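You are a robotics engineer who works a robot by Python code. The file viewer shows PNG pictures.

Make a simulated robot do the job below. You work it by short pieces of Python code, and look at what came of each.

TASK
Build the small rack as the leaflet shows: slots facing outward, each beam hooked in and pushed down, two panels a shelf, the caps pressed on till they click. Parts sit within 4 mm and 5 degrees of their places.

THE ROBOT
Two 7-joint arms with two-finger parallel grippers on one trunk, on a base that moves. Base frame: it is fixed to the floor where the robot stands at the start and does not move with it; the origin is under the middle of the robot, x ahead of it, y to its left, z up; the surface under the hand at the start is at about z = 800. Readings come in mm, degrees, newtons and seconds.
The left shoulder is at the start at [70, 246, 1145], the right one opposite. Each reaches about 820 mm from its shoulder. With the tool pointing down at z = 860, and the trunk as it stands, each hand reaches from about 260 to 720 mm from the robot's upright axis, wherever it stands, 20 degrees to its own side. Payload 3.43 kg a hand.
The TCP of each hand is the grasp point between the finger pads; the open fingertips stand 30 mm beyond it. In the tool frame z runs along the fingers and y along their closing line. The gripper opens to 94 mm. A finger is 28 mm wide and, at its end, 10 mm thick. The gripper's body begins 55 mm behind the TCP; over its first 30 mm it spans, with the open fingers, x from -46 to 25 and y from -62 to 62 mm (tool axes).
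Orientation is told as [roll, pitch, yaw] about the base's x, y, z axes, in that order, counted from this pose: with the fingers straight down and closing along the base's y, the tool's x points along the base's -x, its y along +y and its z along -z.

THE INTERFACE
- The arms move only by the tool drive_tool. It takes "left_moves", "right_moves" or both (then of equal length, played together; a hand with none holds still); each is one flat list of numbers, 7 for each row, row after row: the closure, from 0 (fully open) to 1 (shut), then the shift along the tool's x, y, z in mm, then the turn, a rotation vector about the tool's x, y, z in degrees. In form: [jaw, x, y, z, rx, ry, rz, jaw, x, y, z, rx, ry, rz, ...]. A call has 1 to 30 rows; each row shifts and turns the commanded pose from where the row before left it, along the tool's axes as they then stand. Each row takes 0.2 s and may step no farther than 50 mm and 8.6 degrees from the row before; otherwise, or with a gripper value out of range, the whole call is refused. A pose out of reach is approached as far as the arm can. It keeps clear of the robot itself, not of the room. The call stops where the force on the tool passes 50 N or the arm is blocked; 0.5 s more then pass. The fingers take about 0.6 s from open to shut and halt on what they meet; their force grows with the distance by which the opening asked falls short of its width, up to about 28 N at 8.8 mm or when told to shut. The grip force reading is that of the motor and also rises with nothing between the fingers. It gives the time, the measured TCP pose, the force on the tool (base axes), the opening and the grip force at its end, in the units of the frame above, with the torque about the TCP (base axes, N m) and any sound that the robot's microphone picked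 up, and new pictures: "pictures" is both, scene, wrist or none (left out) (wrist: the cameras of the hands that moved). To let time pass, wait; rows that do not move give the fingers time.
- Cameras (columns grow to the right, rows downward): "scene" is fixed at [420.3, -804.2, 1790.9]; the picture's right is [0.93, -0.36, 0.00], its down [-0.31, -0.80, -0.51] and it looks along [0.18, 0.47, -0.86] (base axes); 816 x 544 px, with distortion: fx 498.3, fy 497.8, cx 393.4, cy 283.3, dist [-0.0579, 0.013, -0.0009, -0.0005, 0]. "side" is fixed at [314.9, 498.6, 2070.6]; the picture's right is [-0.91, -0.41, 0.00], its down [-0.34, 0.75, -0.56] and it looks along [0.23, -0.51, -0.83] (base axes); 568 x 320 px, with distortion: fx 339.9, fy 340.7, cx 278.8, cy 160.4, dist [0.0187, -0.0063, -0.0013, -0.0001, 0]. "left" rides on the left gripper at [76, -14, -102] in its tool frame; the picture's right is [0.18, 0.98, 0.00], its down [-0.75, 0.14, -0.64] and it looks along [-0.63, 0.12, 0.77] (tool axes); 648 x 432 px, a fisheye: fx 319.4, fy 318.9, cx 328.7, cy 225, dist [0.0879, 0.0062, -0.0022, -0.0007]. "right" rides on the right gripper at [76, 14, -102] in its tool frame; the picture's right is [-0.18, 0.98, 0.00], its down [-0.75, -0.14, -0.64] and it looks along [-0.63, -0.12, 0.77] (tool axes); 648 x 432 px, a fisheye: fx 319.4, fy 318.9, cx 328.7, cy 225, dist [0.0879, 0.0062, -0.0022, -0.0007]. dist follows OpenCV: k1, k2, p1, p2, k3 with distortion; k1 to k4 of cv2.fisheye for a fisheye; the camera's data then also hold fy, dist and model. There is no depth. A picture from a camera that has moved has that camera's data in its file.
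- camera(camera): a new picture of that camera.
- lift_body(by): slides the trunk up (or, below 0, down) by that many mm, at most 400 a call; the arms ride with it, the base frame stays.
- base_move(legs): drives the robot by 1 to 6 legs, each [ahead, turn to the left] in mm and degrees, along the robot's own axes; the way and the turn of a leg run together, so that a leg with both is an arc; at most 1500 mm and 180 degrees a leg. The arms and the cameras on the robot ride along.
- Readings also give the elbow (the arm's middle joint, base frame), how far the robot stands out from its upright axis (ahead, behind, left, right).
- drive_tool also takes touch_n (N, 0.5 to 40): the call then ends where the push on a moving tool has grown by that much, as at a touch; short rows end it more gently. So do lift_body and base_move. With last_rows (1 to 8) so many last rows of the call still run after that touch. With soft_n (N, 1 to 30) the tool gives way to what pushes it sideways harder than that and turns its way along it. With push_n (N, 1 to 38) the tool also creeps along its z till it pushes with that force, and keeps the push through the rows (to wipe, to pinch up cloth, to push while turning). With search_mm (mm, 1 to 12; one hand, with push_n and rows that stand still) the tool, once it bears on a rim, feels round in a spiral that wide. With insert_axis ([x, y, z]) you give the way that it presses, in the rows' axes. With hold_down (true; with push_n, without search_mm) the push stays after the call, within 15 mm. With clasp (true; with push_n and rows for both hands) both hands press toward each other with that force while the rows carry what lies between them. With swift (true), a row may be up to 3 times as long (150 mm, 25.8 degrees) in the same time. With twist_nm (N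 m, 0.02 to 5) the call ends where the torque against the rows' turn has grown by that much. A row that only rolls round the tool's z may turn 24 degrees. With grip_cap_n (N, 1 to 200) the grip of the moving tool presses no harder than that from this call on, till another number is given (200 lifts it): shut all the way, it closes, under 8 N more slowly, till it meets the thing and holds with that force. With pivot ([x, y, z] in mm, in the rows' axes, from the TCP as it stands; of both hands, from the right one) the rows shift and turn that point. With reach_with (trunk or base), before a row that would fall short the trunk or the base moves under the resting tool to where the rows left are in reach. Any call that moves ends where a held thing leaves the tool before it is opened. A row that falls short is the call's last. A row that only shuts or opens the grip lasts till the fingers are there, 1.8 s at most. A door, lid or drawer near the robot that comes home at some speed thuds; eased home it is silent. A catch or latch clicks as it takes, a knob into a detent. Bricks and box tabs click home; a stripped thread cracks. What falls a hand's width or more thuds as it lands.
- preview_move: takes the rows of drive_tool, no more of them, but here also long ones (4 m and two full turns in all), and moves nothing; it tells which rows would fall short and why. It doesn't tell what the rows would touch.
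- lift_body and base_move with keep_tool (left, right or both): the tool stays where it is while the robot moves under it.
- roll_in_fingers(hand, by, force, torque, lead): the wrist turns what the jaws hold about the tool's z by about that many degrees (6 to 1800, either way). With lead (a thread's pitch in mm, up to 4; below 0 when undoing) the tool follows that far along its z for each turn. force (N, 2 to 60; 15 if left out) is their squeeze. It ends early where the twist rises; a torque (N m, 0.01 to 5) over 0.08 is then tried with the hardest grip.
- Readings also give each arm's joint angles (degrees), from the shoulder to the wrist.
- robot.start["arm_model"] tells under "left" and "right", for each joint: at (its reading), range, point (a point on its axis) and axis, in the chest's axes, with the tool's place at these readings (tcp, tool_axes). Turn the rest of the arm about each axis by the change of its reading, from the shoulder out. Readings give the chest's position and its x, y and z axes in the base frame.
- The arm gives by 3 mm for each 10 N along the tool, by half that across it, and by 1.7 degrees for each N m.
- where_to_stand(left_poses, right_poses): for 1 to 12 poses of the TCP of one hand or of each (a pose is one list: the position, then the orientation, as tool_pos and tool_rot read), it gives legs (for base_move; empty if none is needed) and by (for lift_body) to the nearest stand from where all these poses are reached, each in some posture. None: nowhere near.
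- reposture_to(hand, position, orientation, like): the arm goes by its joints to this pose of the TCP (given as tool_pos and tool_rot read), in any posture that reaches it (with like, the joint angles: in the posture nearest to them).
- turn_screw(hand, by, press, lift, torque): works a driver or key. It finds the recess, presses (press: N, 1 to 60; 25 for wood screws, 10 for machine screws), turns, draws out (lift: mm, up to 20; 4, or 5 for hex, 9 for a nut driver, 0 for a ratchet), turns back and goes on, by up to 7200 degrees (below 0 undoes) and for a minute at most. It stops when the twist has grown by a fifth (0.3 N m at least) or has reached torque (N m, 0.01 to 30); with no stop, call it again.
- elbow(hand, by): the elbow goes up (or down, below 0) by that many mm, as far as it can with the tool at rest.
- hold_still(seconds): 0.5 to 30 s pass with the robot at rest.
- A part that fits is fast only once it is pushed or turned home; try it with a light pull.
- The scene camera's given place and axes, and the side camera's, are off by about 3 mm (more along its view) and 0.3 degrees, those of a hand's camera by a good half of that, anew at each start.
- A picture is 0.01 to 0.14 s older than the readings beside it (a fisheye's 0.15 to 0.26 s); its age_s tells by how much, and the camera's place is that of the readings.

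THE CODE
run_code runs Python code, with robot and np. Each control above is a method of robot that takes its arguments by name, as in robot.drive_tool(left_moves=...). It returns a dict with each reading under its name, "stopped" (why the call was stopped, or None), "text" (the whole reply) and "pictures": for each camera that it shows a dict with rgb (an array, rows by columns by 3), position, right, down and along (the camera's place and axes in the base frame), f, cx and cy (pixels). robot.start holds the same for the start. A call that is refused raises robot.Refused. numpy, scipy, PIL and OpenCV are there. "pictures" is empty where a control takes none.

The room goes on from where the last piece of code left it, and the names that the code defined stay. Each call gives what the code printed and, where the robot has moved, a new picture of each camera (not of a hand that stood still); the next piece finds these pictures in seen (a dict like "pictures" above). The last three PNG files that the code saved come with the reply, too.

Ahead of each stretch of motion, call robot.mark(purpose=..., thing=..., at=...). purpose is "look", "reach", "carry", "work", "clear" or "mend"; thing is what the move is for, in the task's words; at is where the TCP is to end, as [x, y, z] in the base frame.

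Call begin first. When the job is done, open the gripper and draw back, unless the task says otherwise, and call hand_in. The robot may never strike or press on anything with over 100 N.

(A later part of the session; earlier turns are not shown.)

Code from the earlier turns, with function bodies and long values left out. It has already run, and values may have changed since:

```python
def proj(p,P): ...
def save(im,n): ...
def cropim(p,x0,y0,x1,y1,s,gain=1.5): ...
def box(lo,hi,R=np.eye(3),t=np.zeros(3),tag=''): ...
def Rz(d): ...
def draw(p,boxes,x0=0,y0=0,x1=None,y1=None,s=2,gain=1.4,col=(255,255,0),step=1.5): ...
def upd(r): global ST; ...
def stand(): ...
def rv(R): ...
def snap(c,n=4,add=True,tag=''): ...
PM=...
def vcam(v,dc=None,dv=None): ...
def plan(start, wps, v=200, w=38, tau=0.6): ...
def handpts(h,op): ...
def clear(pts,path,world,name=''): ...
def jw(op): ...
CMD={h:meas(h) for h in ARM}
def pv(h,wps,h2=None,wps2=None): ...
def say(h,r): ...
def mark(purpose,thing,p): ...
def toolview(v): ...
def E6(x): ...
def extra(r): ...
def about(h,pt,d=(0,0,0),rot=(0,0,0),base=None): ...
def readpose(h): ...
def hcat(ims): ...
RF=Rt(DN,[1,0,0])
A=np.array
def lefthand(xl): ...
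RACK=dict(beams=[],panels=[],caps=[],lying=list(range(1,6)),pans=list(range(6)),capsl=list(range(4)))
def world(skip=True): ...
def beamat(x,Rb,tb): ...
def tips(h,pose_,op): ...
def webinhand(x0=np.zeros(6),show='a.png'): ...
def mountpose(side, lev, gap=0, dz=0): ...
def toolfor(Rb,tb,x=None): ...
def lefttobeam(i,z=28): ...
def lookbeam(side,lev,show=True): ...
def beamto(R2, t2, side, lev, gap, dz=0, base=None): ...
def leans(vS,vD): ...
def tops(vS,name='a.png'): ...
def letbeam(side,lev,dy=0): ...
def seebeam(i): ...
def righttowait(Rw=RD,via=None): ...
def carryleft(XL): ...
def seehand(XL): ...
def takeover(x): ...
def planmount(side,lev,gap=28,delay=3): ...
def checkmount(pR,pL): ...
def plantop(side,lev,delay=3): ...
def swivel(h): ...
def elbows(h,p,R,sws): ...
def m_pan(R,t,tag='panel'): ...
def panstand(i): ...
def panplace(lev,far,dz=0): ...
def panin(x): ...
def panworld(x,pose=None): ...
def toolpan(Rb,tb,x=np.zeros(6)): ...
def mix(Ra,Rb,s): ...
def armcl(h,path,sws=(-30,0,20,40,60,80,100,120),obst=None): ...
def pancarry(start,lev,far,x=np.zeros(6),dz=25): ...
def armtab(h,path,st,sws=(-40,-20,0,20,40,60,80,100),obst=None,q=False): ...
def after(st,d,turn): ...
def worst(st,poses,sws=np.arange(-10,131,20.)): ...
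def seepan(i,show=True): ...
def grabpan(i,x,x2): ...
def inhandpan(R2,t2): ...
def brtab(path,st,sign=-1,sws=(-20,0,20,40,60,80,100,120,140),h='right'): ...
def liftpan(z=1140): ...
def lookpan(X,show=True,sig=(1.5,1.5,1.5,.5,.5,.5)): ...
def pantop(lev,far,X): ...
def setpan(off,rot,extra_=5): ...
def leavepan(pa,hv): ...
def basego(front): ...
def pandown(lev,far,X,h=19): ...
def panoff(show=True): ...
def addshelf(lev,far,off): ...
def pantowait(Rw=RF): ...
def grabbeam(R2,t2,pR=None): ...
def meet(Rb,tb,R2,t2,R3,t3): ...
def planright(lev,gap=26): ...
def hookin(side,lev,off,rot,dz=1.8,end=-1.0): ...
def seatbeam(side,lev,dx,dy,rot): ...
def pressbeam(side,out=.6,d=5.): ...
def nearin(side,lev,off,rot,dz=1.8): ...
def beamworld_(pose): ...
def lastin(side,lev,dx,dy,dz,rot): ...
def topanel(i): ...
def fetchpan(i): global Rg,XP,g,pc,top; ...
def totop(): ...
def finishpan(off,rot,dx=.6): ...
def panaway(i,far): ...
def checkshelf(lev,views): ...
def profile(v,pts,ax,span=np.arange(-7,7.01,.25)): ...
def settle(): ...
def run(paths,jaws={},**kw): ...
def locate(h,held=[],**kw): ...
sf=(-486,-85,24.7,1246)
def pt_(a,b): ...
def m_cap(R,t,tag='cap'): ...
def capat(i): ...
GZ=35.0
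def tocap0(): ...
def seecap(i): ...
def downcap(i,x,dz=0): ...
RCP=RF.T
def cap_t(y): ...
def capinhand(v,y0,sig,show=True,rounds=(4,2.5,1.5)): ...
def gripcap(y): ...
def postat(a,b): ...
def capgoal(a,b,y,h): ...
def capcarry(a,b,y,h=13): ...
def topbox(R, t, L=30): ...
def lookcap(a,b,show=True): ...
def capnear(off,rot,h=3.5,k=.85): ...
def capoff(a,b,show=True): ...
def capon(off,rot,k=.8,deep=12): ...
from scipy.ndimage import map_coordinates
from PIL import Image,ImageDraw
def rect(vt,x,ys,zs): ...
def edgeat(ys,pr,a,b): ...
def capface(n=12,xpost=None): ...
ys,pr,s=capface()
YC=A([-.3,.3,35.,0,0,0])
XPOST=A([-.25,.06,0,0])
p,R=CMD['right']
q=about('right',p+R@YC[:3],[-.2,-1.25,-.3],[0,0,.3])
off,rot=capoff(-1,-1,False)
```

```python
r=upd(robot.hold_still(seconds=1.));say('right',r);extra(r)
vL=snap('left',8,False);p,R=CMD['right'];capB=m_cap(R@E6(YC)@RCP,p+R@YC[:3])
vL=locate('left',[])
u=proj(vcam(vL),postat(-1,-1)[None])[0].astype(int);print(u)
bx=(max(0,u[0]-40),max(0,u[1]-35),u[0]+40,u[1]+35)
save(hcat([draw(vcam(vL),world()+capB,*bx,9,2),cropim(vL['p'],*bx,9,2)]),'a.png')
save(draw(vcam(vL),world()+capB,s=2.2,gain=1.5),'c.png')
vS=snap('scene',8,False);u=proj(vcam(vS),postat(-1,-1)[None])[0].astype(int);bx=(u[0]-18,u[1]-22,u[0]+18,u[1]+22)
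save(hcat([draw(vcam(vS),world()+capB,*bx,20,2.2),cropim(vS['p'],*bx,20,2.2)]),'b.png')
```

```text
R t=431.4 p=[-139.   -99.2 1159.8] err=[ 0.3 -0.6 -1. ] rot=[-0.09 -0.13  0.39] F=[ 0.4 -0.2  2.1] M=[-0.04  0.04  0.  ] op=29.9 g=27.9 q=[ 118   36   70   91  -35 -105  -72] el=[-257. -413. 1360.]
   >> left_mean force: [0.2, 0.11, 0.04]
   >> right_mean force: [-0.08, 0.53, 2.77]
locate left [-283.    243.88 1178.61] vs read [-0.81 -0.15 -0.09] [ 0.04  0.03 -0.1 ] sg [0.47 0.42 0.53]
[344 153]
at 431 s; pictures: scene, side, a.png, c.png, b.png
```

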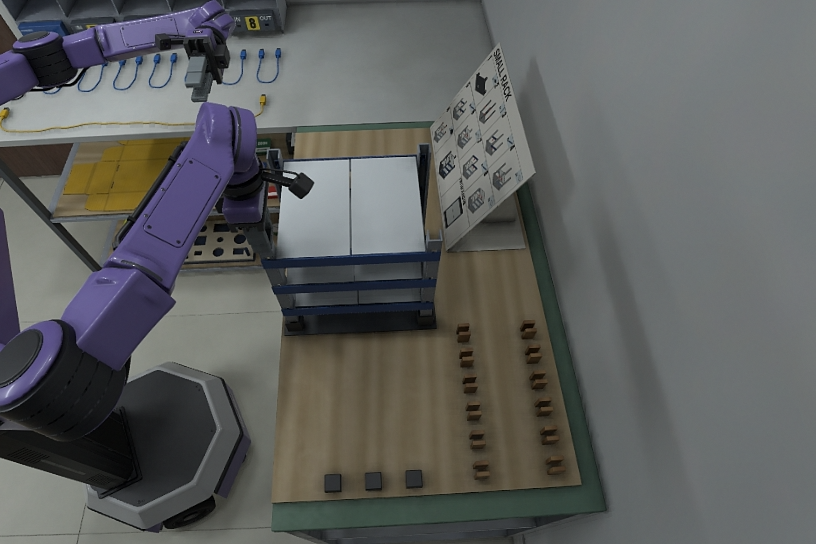

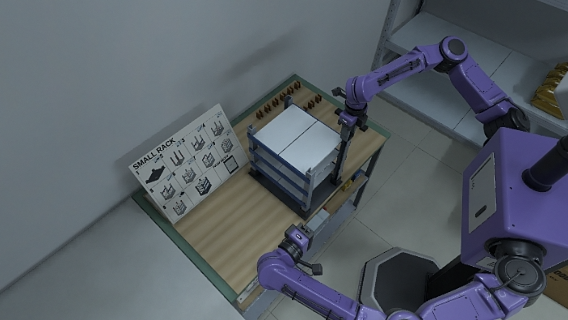

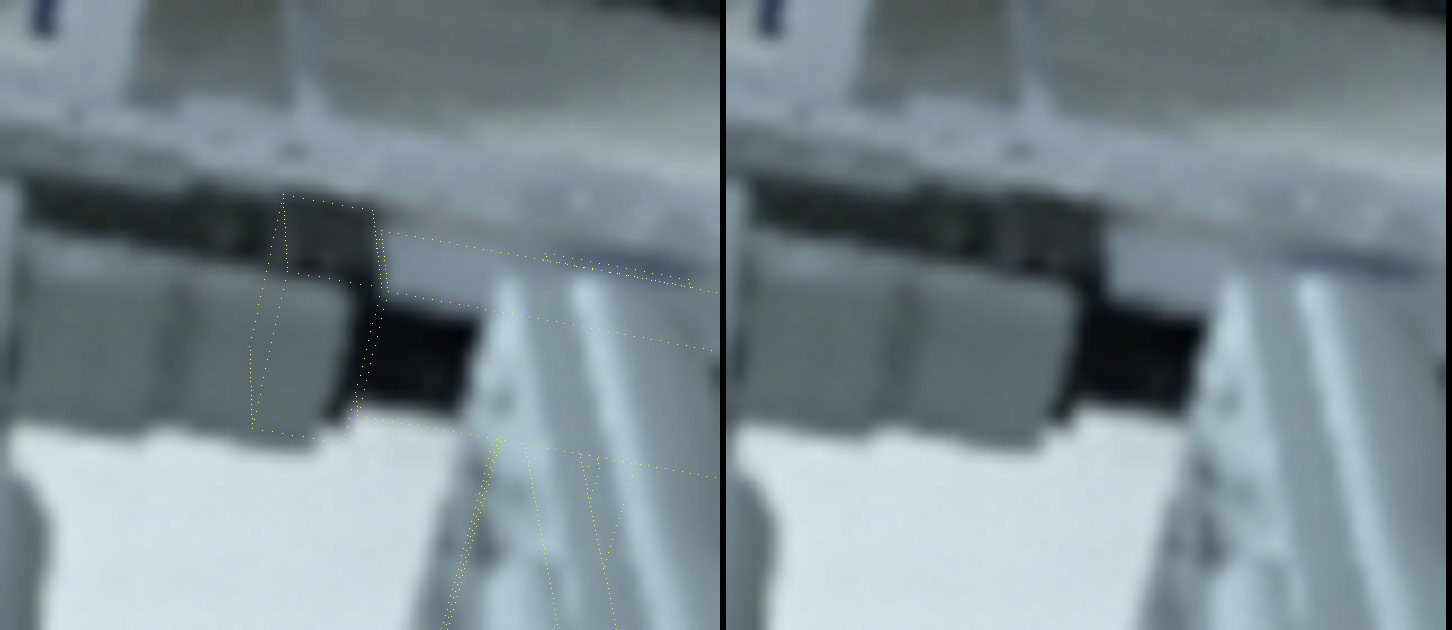

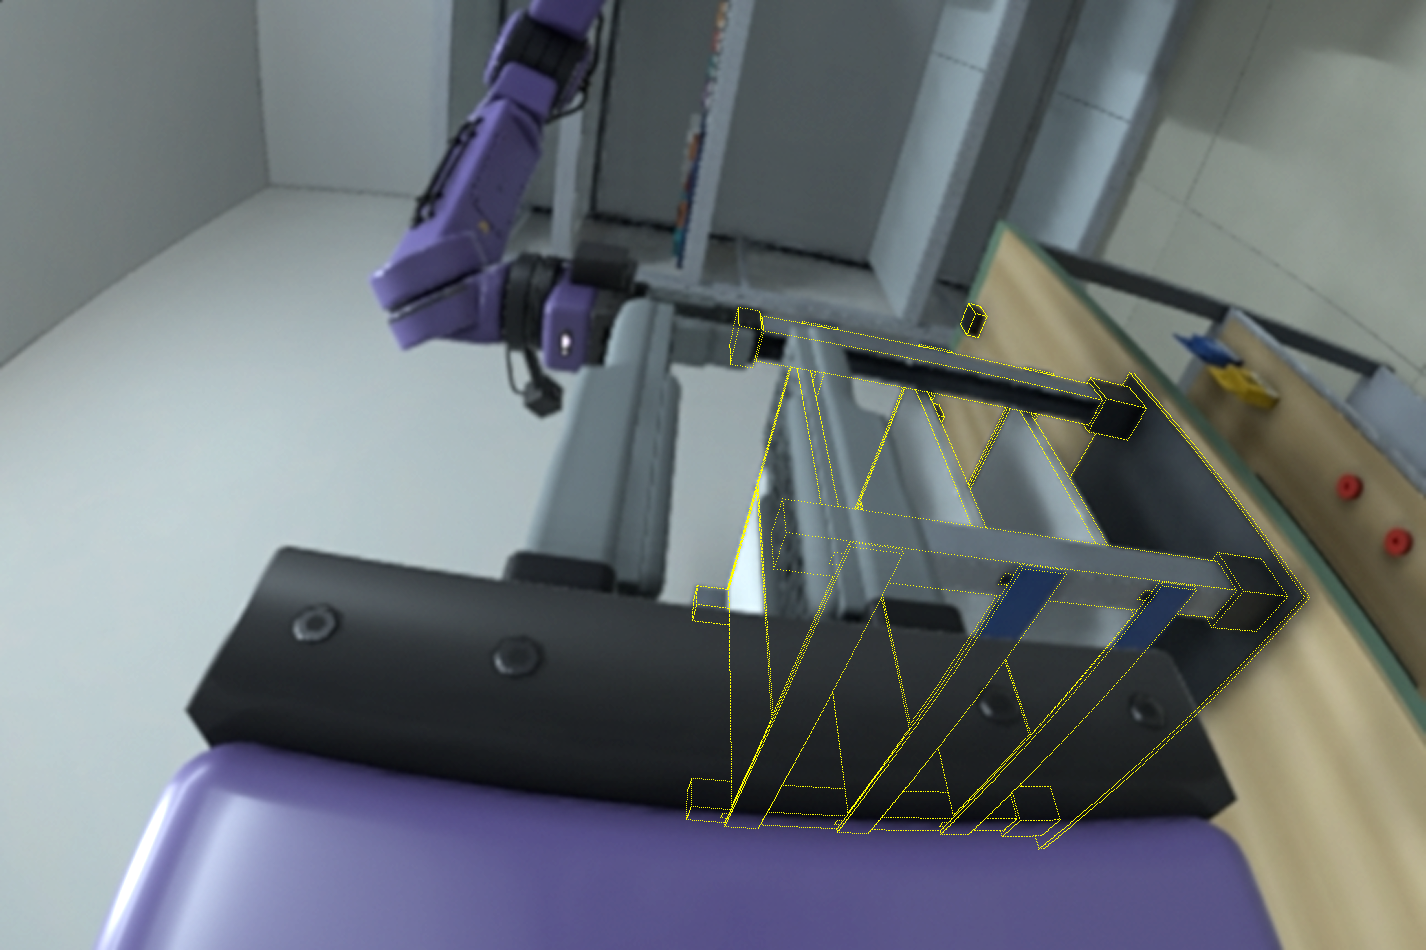

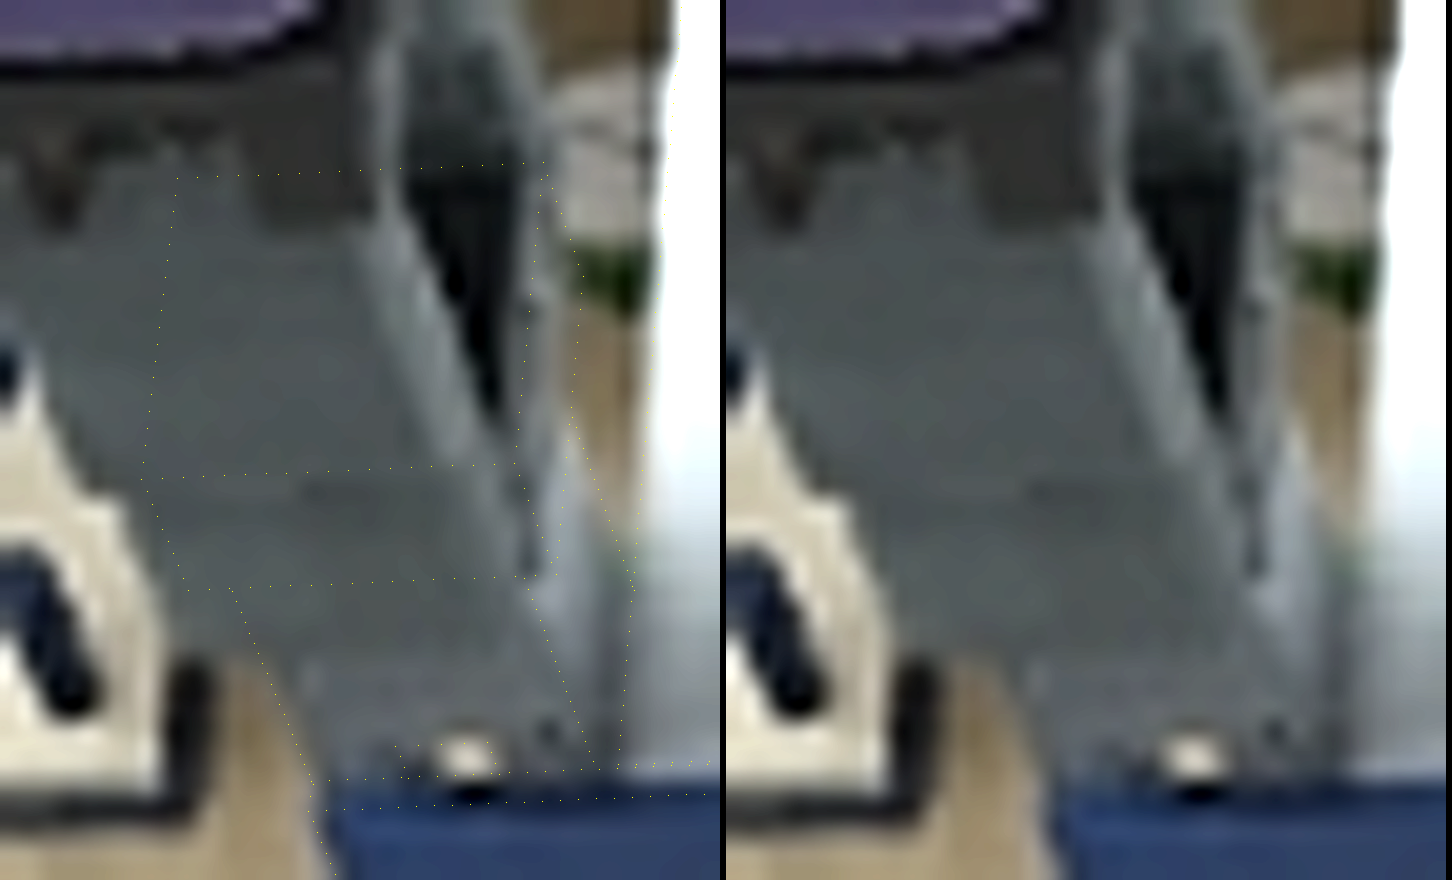

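```python
YC=A([-1.25,.3,36.4,0,0,0])
mark('mend','cap',CMD['right'][0]+[0,-1,0])
p,R=CMD['right']
r=run({'right':[(p+[0,0,2.2],R),(p+[.1,-1.2,2.2],R),(p+[.1,-1.2,2.2],R)]})
off,rot=capoff(-1,-1,False);_=capface()
```

```text
R t=432.2 p=[-140.2 -100.  1162. ] err=[-1.  -0.1 -1. ] rot=[-0.09 -0.13  0.29] F=[-0.5 -0.3 -0.5] M=[-0.03 -0.01 -0.02] op=29.9 g=28.1 q=[ 118   37   70   91  -35 -106  -72] el=[-257. -419. 1359.]
locate right [-140.66  -99.77 1161.64] vs read [-0.83  0.97 -1.15] [-0.03  0.11 -0.17] sg [0.19 0.27 0.21]
cap rim - upright top [-1.59 -0.22  1.38] rot [-0.19 -0.11  0.03] by reading [-0.76 -1.18  2.53]
seams -12.2 12.4 mid 0.1 outer left (-14.95, 79.7)
upright edges (-11.8, 50.3) (12.85, 52.7)
at 432 s; pictures: scene, side, a.png
```

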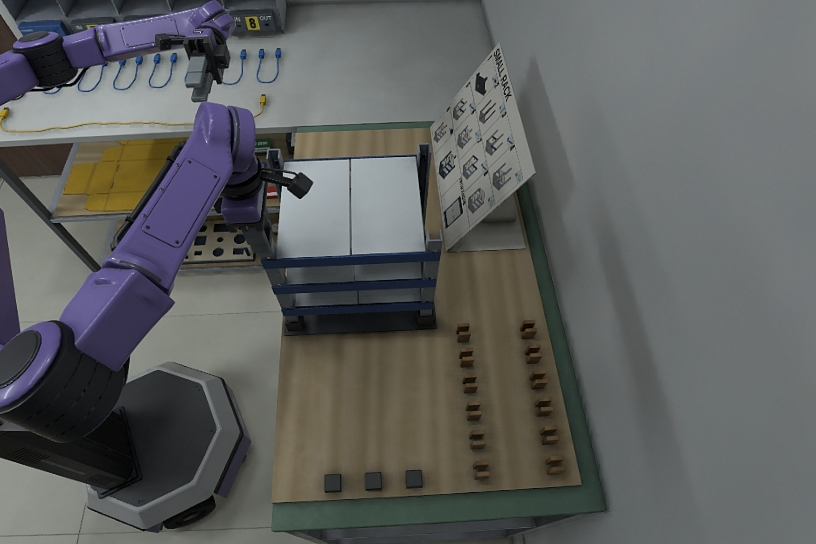

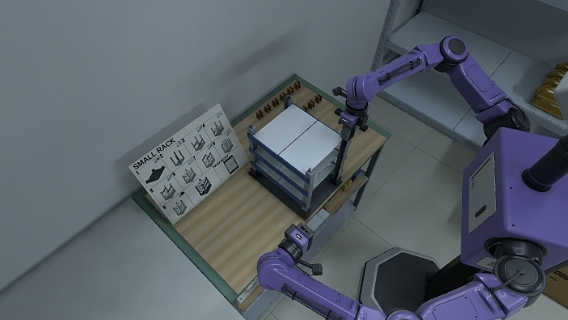

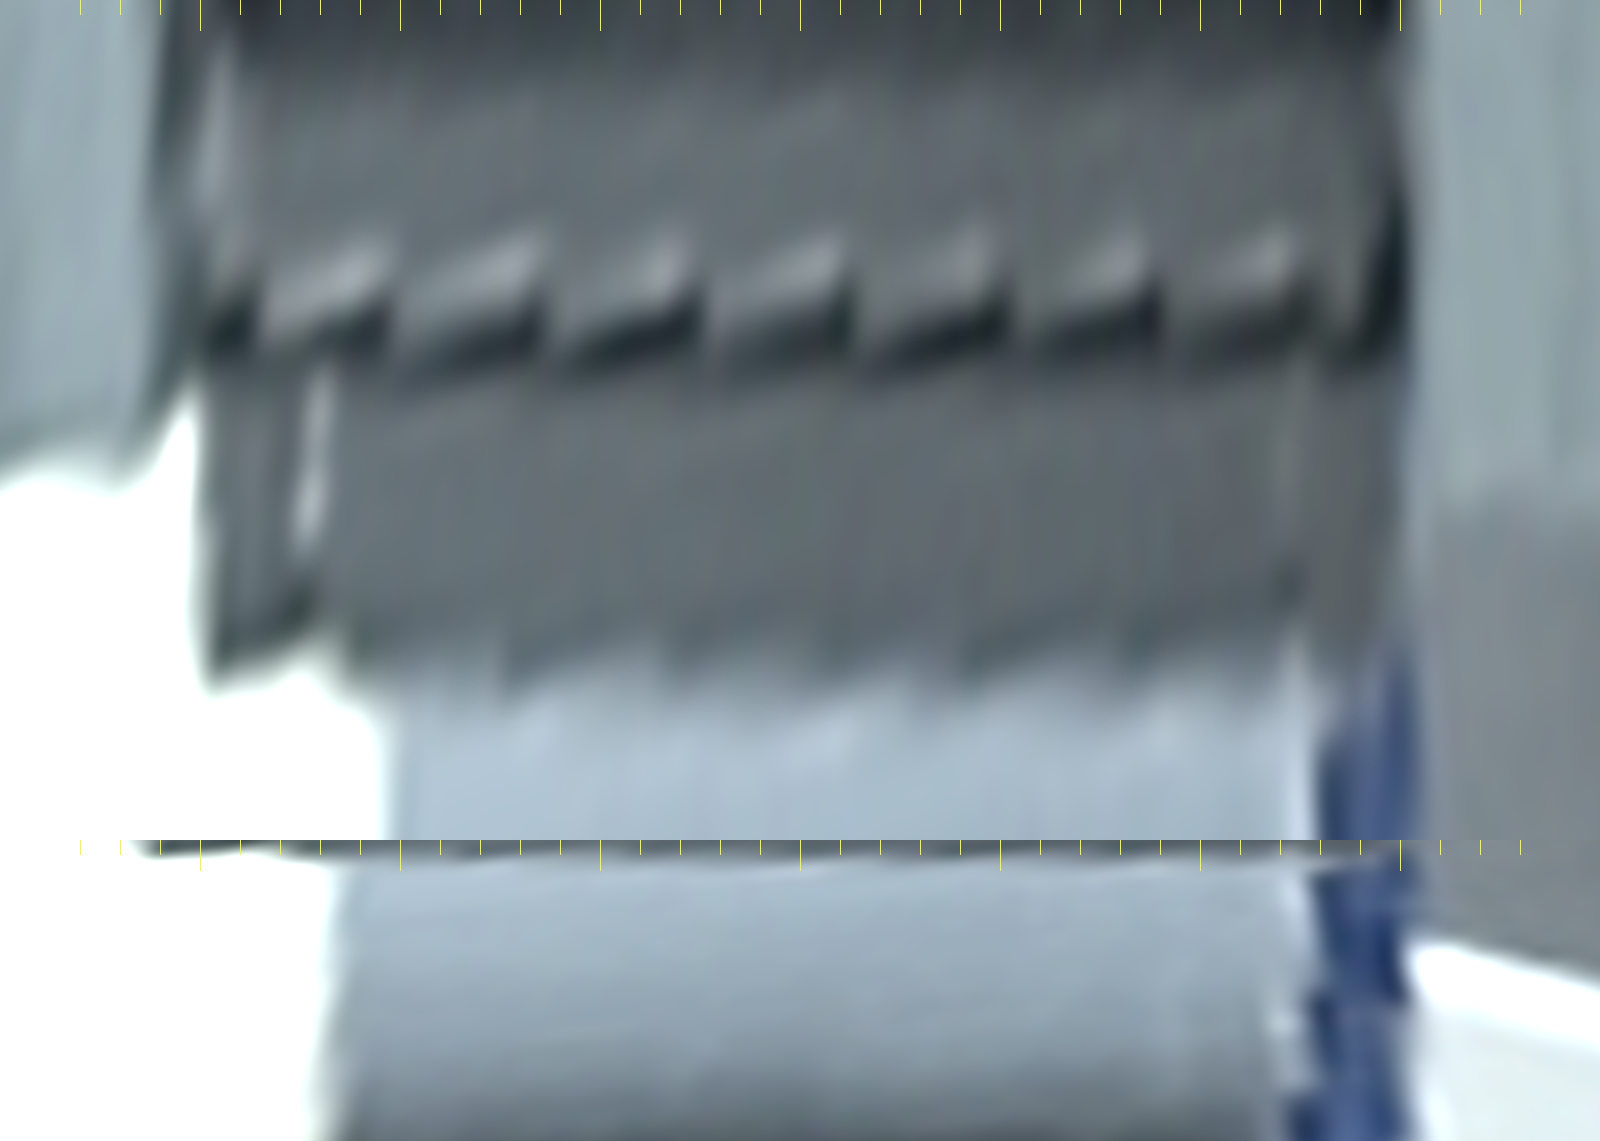

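```python
p,R=CMD['right'];mark('work','cap',p+[1.3,0,-10.5])
r=run({'right':[(p+[.5,-.1,-.8],R)]+[(p+[.6,-.1,-d],R) for d in(2,3.2,4.5,6,8,10,12,14,16)]},touch_n=5)
off,rot=capoff(-1,-1);_=capface()
```

```text
R t=434.7 p=[-138.8 -100.1 1151.2] err=[ 1.3 -0.2  0. ] rot=[0.19 0.21 0.05] F=[0.8 0.3 0.4] M=[ 0.1   0.1  -0.01] op=29.9 g=28.3 q=[ 117   37   69   91  -36 -104  -73] el=[-254. -415. 1352.]
   >> heard: snap
   >> stopped in row 10 (right hand): the force on the tool changed by as much as was asked; the commanded pose now lies on the row's line, as far along as the tool got
locate right [-139.68 -100.17 1151.08] vs read [-0.43 -0.02 -1.18] [0.13 0.1  0.09] sg [0.2  0.26 0.22]
cap rim - upright top [-0.74 -0.42 -9.18] rot [0.13 0.11 0.21] by reading [-0.31 -0.4  -8.  ]
seams -12.2 12.35 mid 0.08 outer left (-14.9, 81.6)
upright edges (-11.75, 73.2) (12.35, 26.6)
at 435 s; pictures: scene, right, side, b.png, a.png
```

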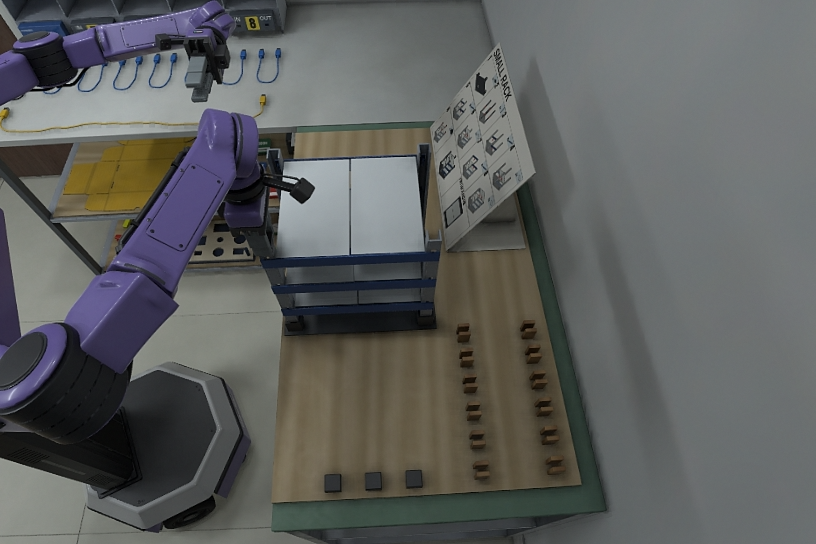

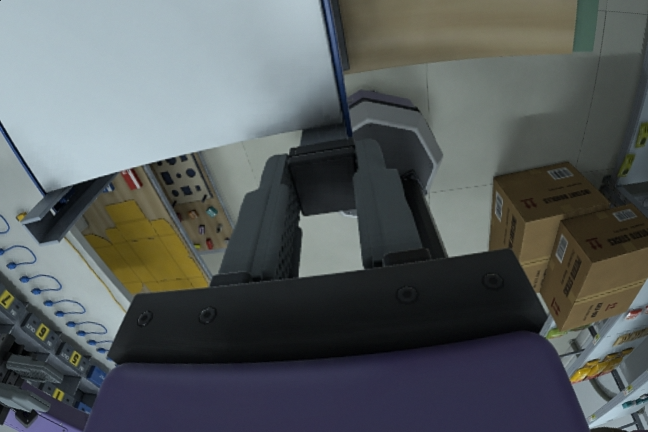

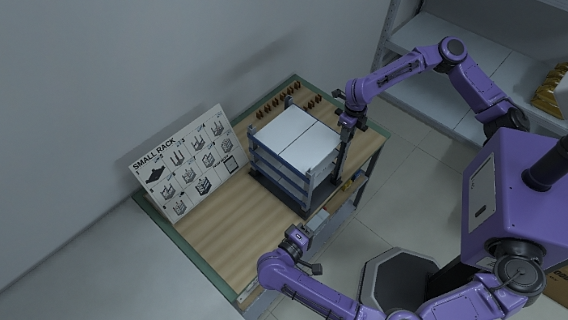

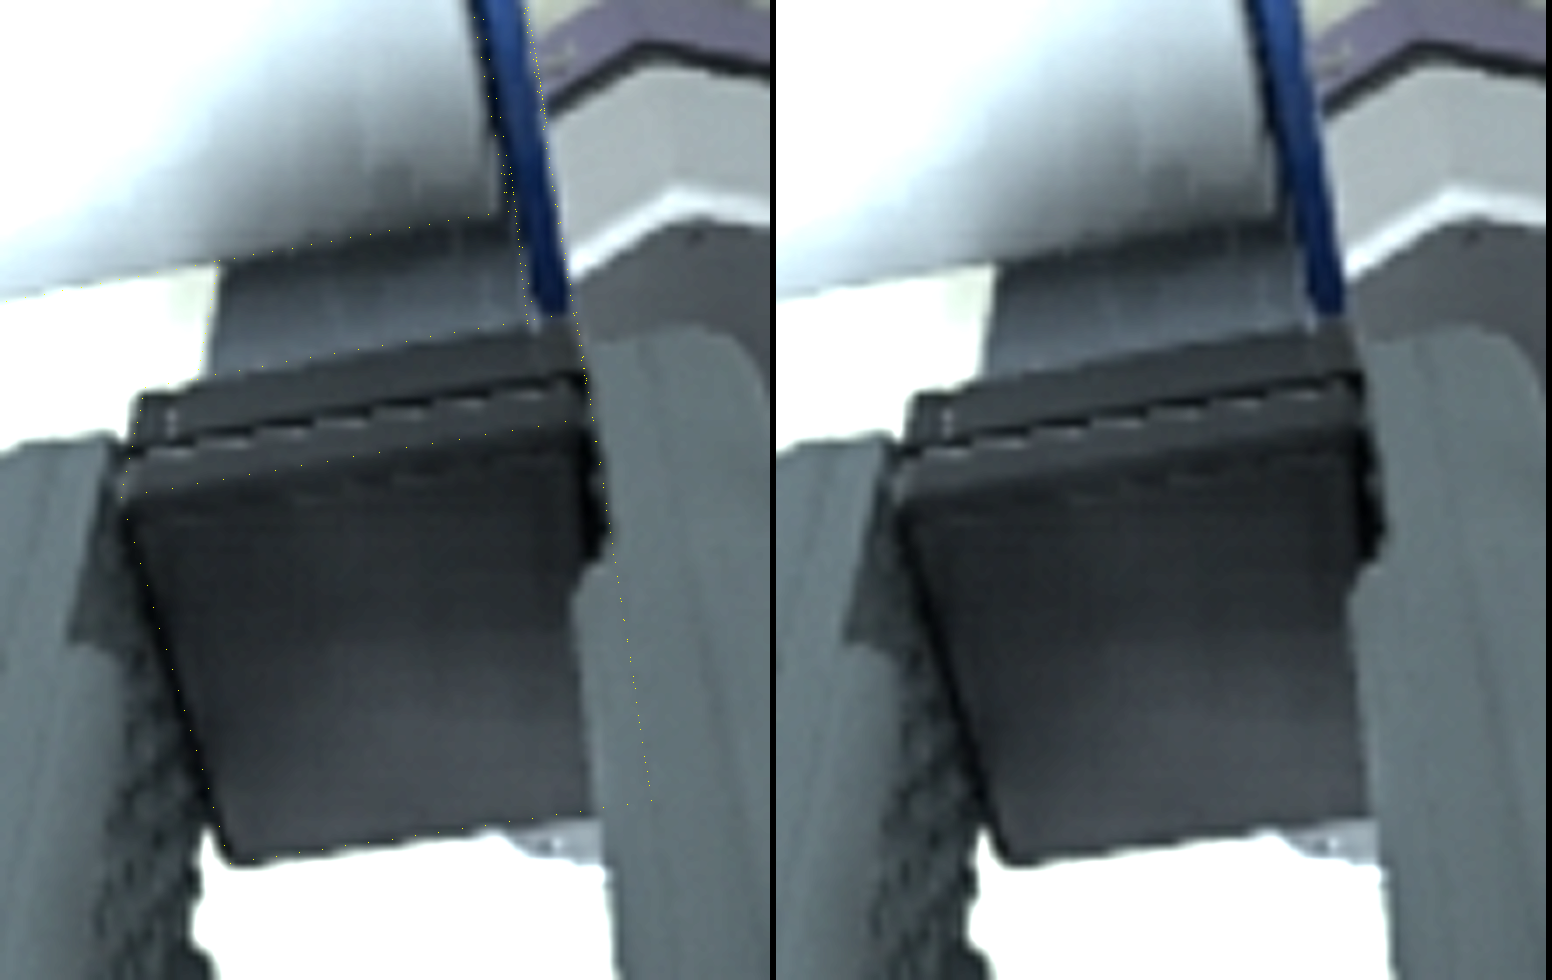

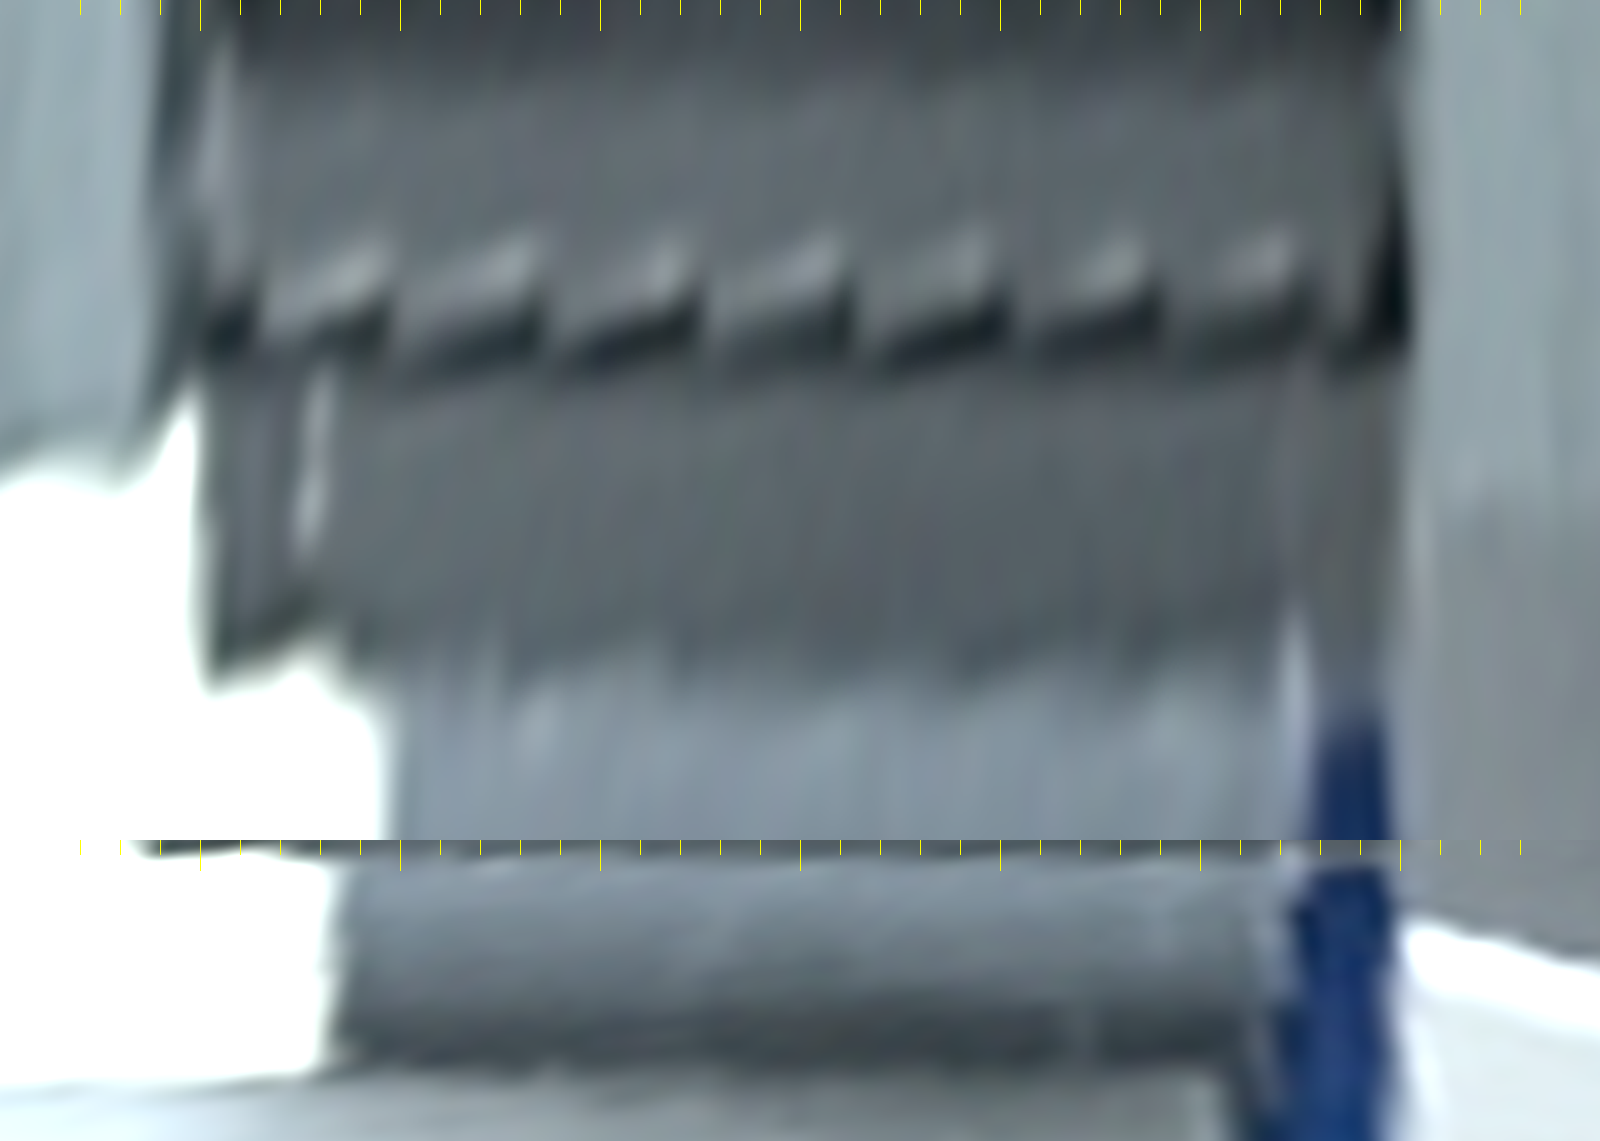

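```python
def addcap(a,b): RACK['caps'].append(m_cap(Rz(PM['yaw']),postat(a,b)+[0,0,-9.1],'capon'))
addcap(-1,-1)
def tocap(i,b):
    p,R=CMD['right'];g=capat(i)+[0,0,GZ]
    w=[(p+[0,0,30],R,90)]
    if b>0: w+=[(A([p[0]*.8+g[0]*.2,p[1]-70,1205.]),RF),(A([p[0]*.45+g[0]*.55,-170,1200.]),RF)]
    else: w+=[(A([p[0]*.9+g[0]*.1,-165,1200.]),RF)]
    w+=[(A([p[0]*.25+g[0]*.75+(10 if p[0]<0 else 0),-310,1100.]),RF),(g+[0,10,120],RF),(g+[0,0,34],RF,130)]
    return plan(CMD['right'],w,v=230,w=40,tau=.5),g
pa,g=tocap(1,-1);print(len(pa));clear(handpts('right',46),pa,world(),'hand');pv('right',pa[2::3]+[pa[-1],(g,RF)])
brtab(pa[::2]+[pa[-1],(g,RF)],stand(),sws=(100,120,140))
print('front');brtab([(A(q,float),RF) for q in[(140,-100,1200),(140,-100,1150),(17,-433,844),(17,-433,900),(-20,-300,1095),(-60,-175,1205),(-130,30,1205),(-140,100,1150),(92,-433,844),(140,100,1205),(140,100,1150)]],sf,sws=(80,100,120,140))
```

```text
17
clear hand 17 {'standing': (11.2, 0, [-8.0, -23.0, 30.0]), 'capon': (7.9, 0, [-14.0, -23.0, 25.0]), 'cap': (24.7, 16, [-14.0, -23.0, 30.0])}
preview right every row is in reach
[-140 -100 1155]  52(6)/174  43(1)/174  30(1)/174  best [ 109   39   80   92  -39 -112  -67]
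[-138 -116 1181]  48(6)/200  39(1)/200  27(1)/200  best [ 112   41   80   92  -35 -115  -67]
[-121 -186 1182]  46(4)/212  31(1)/212  19(1)/212  best [ 118   52   74   97  -34 -115  -73]
[ -91 -257 1137]  45(4)/204  28(1)/204  18(1)/204  best [ 119   61   65   99  -41 -109  -86]
[ -68 -324 1081]  46(4)/217  28(1)/217  21(1)/217  best [ 118   69   60   97  -49 -102  -98]
[ -62 -382 1013]  48(4)/242  31(1)/242  25(1)/242  best [ 107   76   62   96  -59  -94 -109]
[ -58 -422  950]  53(4)/271  42(1)/271  34(1)/271  best [  83   79   81   91  -66  -87 -118]
[ -58 -430  899]  50(7)/233  44(7)/233  34(7)/233  best [  63   77   96   86  -72  -82 -121]
[ -58 -433  878]  47(3)/212  43(7)/212  33(7)/212  best [  57   75  100   84  -74  -80 -123]
[ -58 -433  878]  47(3)/212  43(7)/212  33(7)/212  best [  57   75  100   84  -74  -80 -123]
[ -58 -433  844]  43(3)/178  41(7)/178  32(7)/178  best [  51   72  104   80  -77  -76 -125]
front
[ 140 -100 1200]  24(6)/201  44(6)/215  36(1)/219  26(1)/219  best [ 117   46   74   81  -32 -120  -81]
[ 140 -100 1150]  31(6)/160  51(6)/169  40(1)/169  29(1)/169  best [ 112   48   74   85  -39 -113  -83]
[  17 -433  844]  -6(3)/178   1(3)/178 -65(1)/178   9(1)/178  best [ 161   72  -34  106  -72  -40 -136]
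[  17 -433  900]   5(3)/234 -15(1)/234 -75(1)/234  -5(1)/234  best [ -51   59 -141  112  -83 -100 -124]
[ -20 -300 1095]   8(1)/223 -63(1)/223 -90(1)/223 -103(1)/223  best [ -57   76 -112  134  -43 -128  -78]
[ -60 -175 1205]  13(4)/234  13(4)/239 -113(1)/239 -106(1)/239  best [  89   73  121  131  -11 -147  -34]
[-130   30 1205]  19(6)/155  30(4)/205  30(4)/230  19(1)/230  best [ 112   31   94  114  -26 -119  -30]
[-140  100 1150]  29(6)/108  39(4)/163  38(2)/169  30(1)/169  best [ 106   18   90  105  -38 -111  -32]
[  92 -433  844] -26(3)/178 -25(3)/178  34(7)/178  25(7)/178  best [ 120   85   22   89  -70  -60 -138]
[ 140  100 1205]  26(2)/134  26(2)/154  25(2)/170  21(2)/182  best [ 106    4   84   34  -32 -126  -80]
[ 140  100 1150]  30(2)/117  30(2)/142  28(2)/163  24(2)/169  best [ 102    8   83   43  -38 -117  -82]
at 435 s; pictures: scene, side
```

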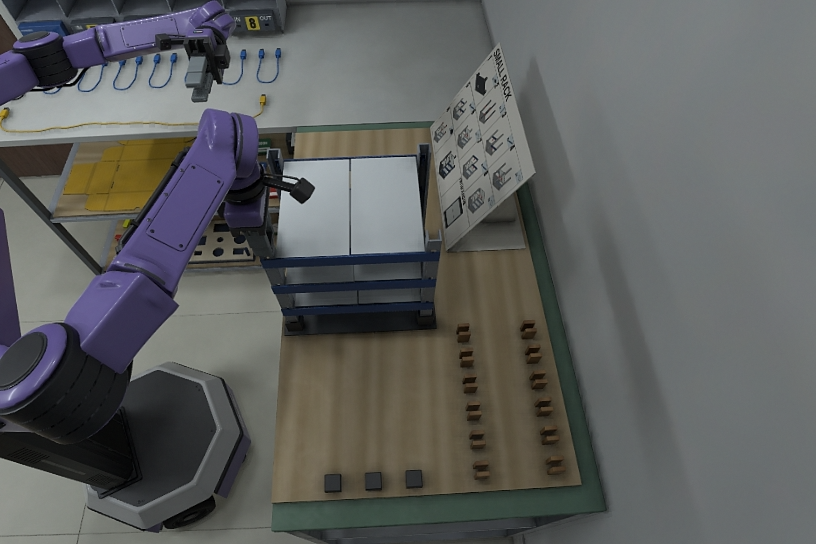

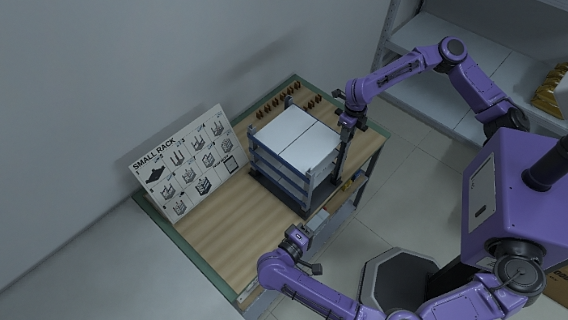

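```python
def leavecap(pa,g):
    mark('clear','cap',pa[1][0])
    run({'right':[CMD['right']]},{'right':jw(47)})
    mark('reach','cap',g)
    r=run({'right':pa});settle();return r
r=leavecap(pa,g)
x,R2,t2=seecap(1);print(swivel('right'))
vS=snap('scene',8,False);u=proj(vcam(vS),postat(-1,-1)[None])[0].astype(int);bx=(u[0]-18,u[1]-18,u[0]+18,u[1]+22)
save(hcat([draw(vcam(vS),world(),*bx,20,2.2),cropim(vS['p'],*bx,20,2.2)]),'c.png')
```

```text
R t=435.2 p=[-138.6  -99.9 1150.9] err=[ 1.1  0.2 -0.2] rot=[-0.03 -0.01 -0.12] F=[ 0.4 -1.3  0. ] M=[0.01 0.01 0.02] op=46.8 g=0.1 q=[ 117   37   69   91  -36 -104  -73] el=[-254. -415. 1352.]
   >> left_mean force: [-0.07, -0.08, -0.02]
   >> right_mean force: [-0.18, -0.2, 0.41]
R t=439.0 p=[ -54.2 -434.2  880.2] err=[ 3.7 -1.7  2.2] rot=[-0.1 -0.   0. ] F=[ 0.1 -0.1  0.4] M=[ 0.   -0.03 -0.01] op=46.8 g=0.0 q=[  94   73   55   84  -66  -69 -127] el=[-311. -569. 1239.]
locate right [ -56.19 -434.47  879.33] vs read [-1.85 -0.72 -1.04] [-0.19  0.05  0.01] sg [0.2  0.38 0.4 ]
fit [ 0.79 -0.17  1.34  0.    0.   -0.2 ] +- [0.19 0.05 0.37 0.02 0.02 0.22] n [118] med 0.10
tool - cap [ 0.95 -1.77 69.03] [-0.31 -0.12 -0.07]
(np.float64(114.0), np.float64(2.039739502612436))
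at 440 s; pictures: scene, right, side, a.png, b.png, c.png
```

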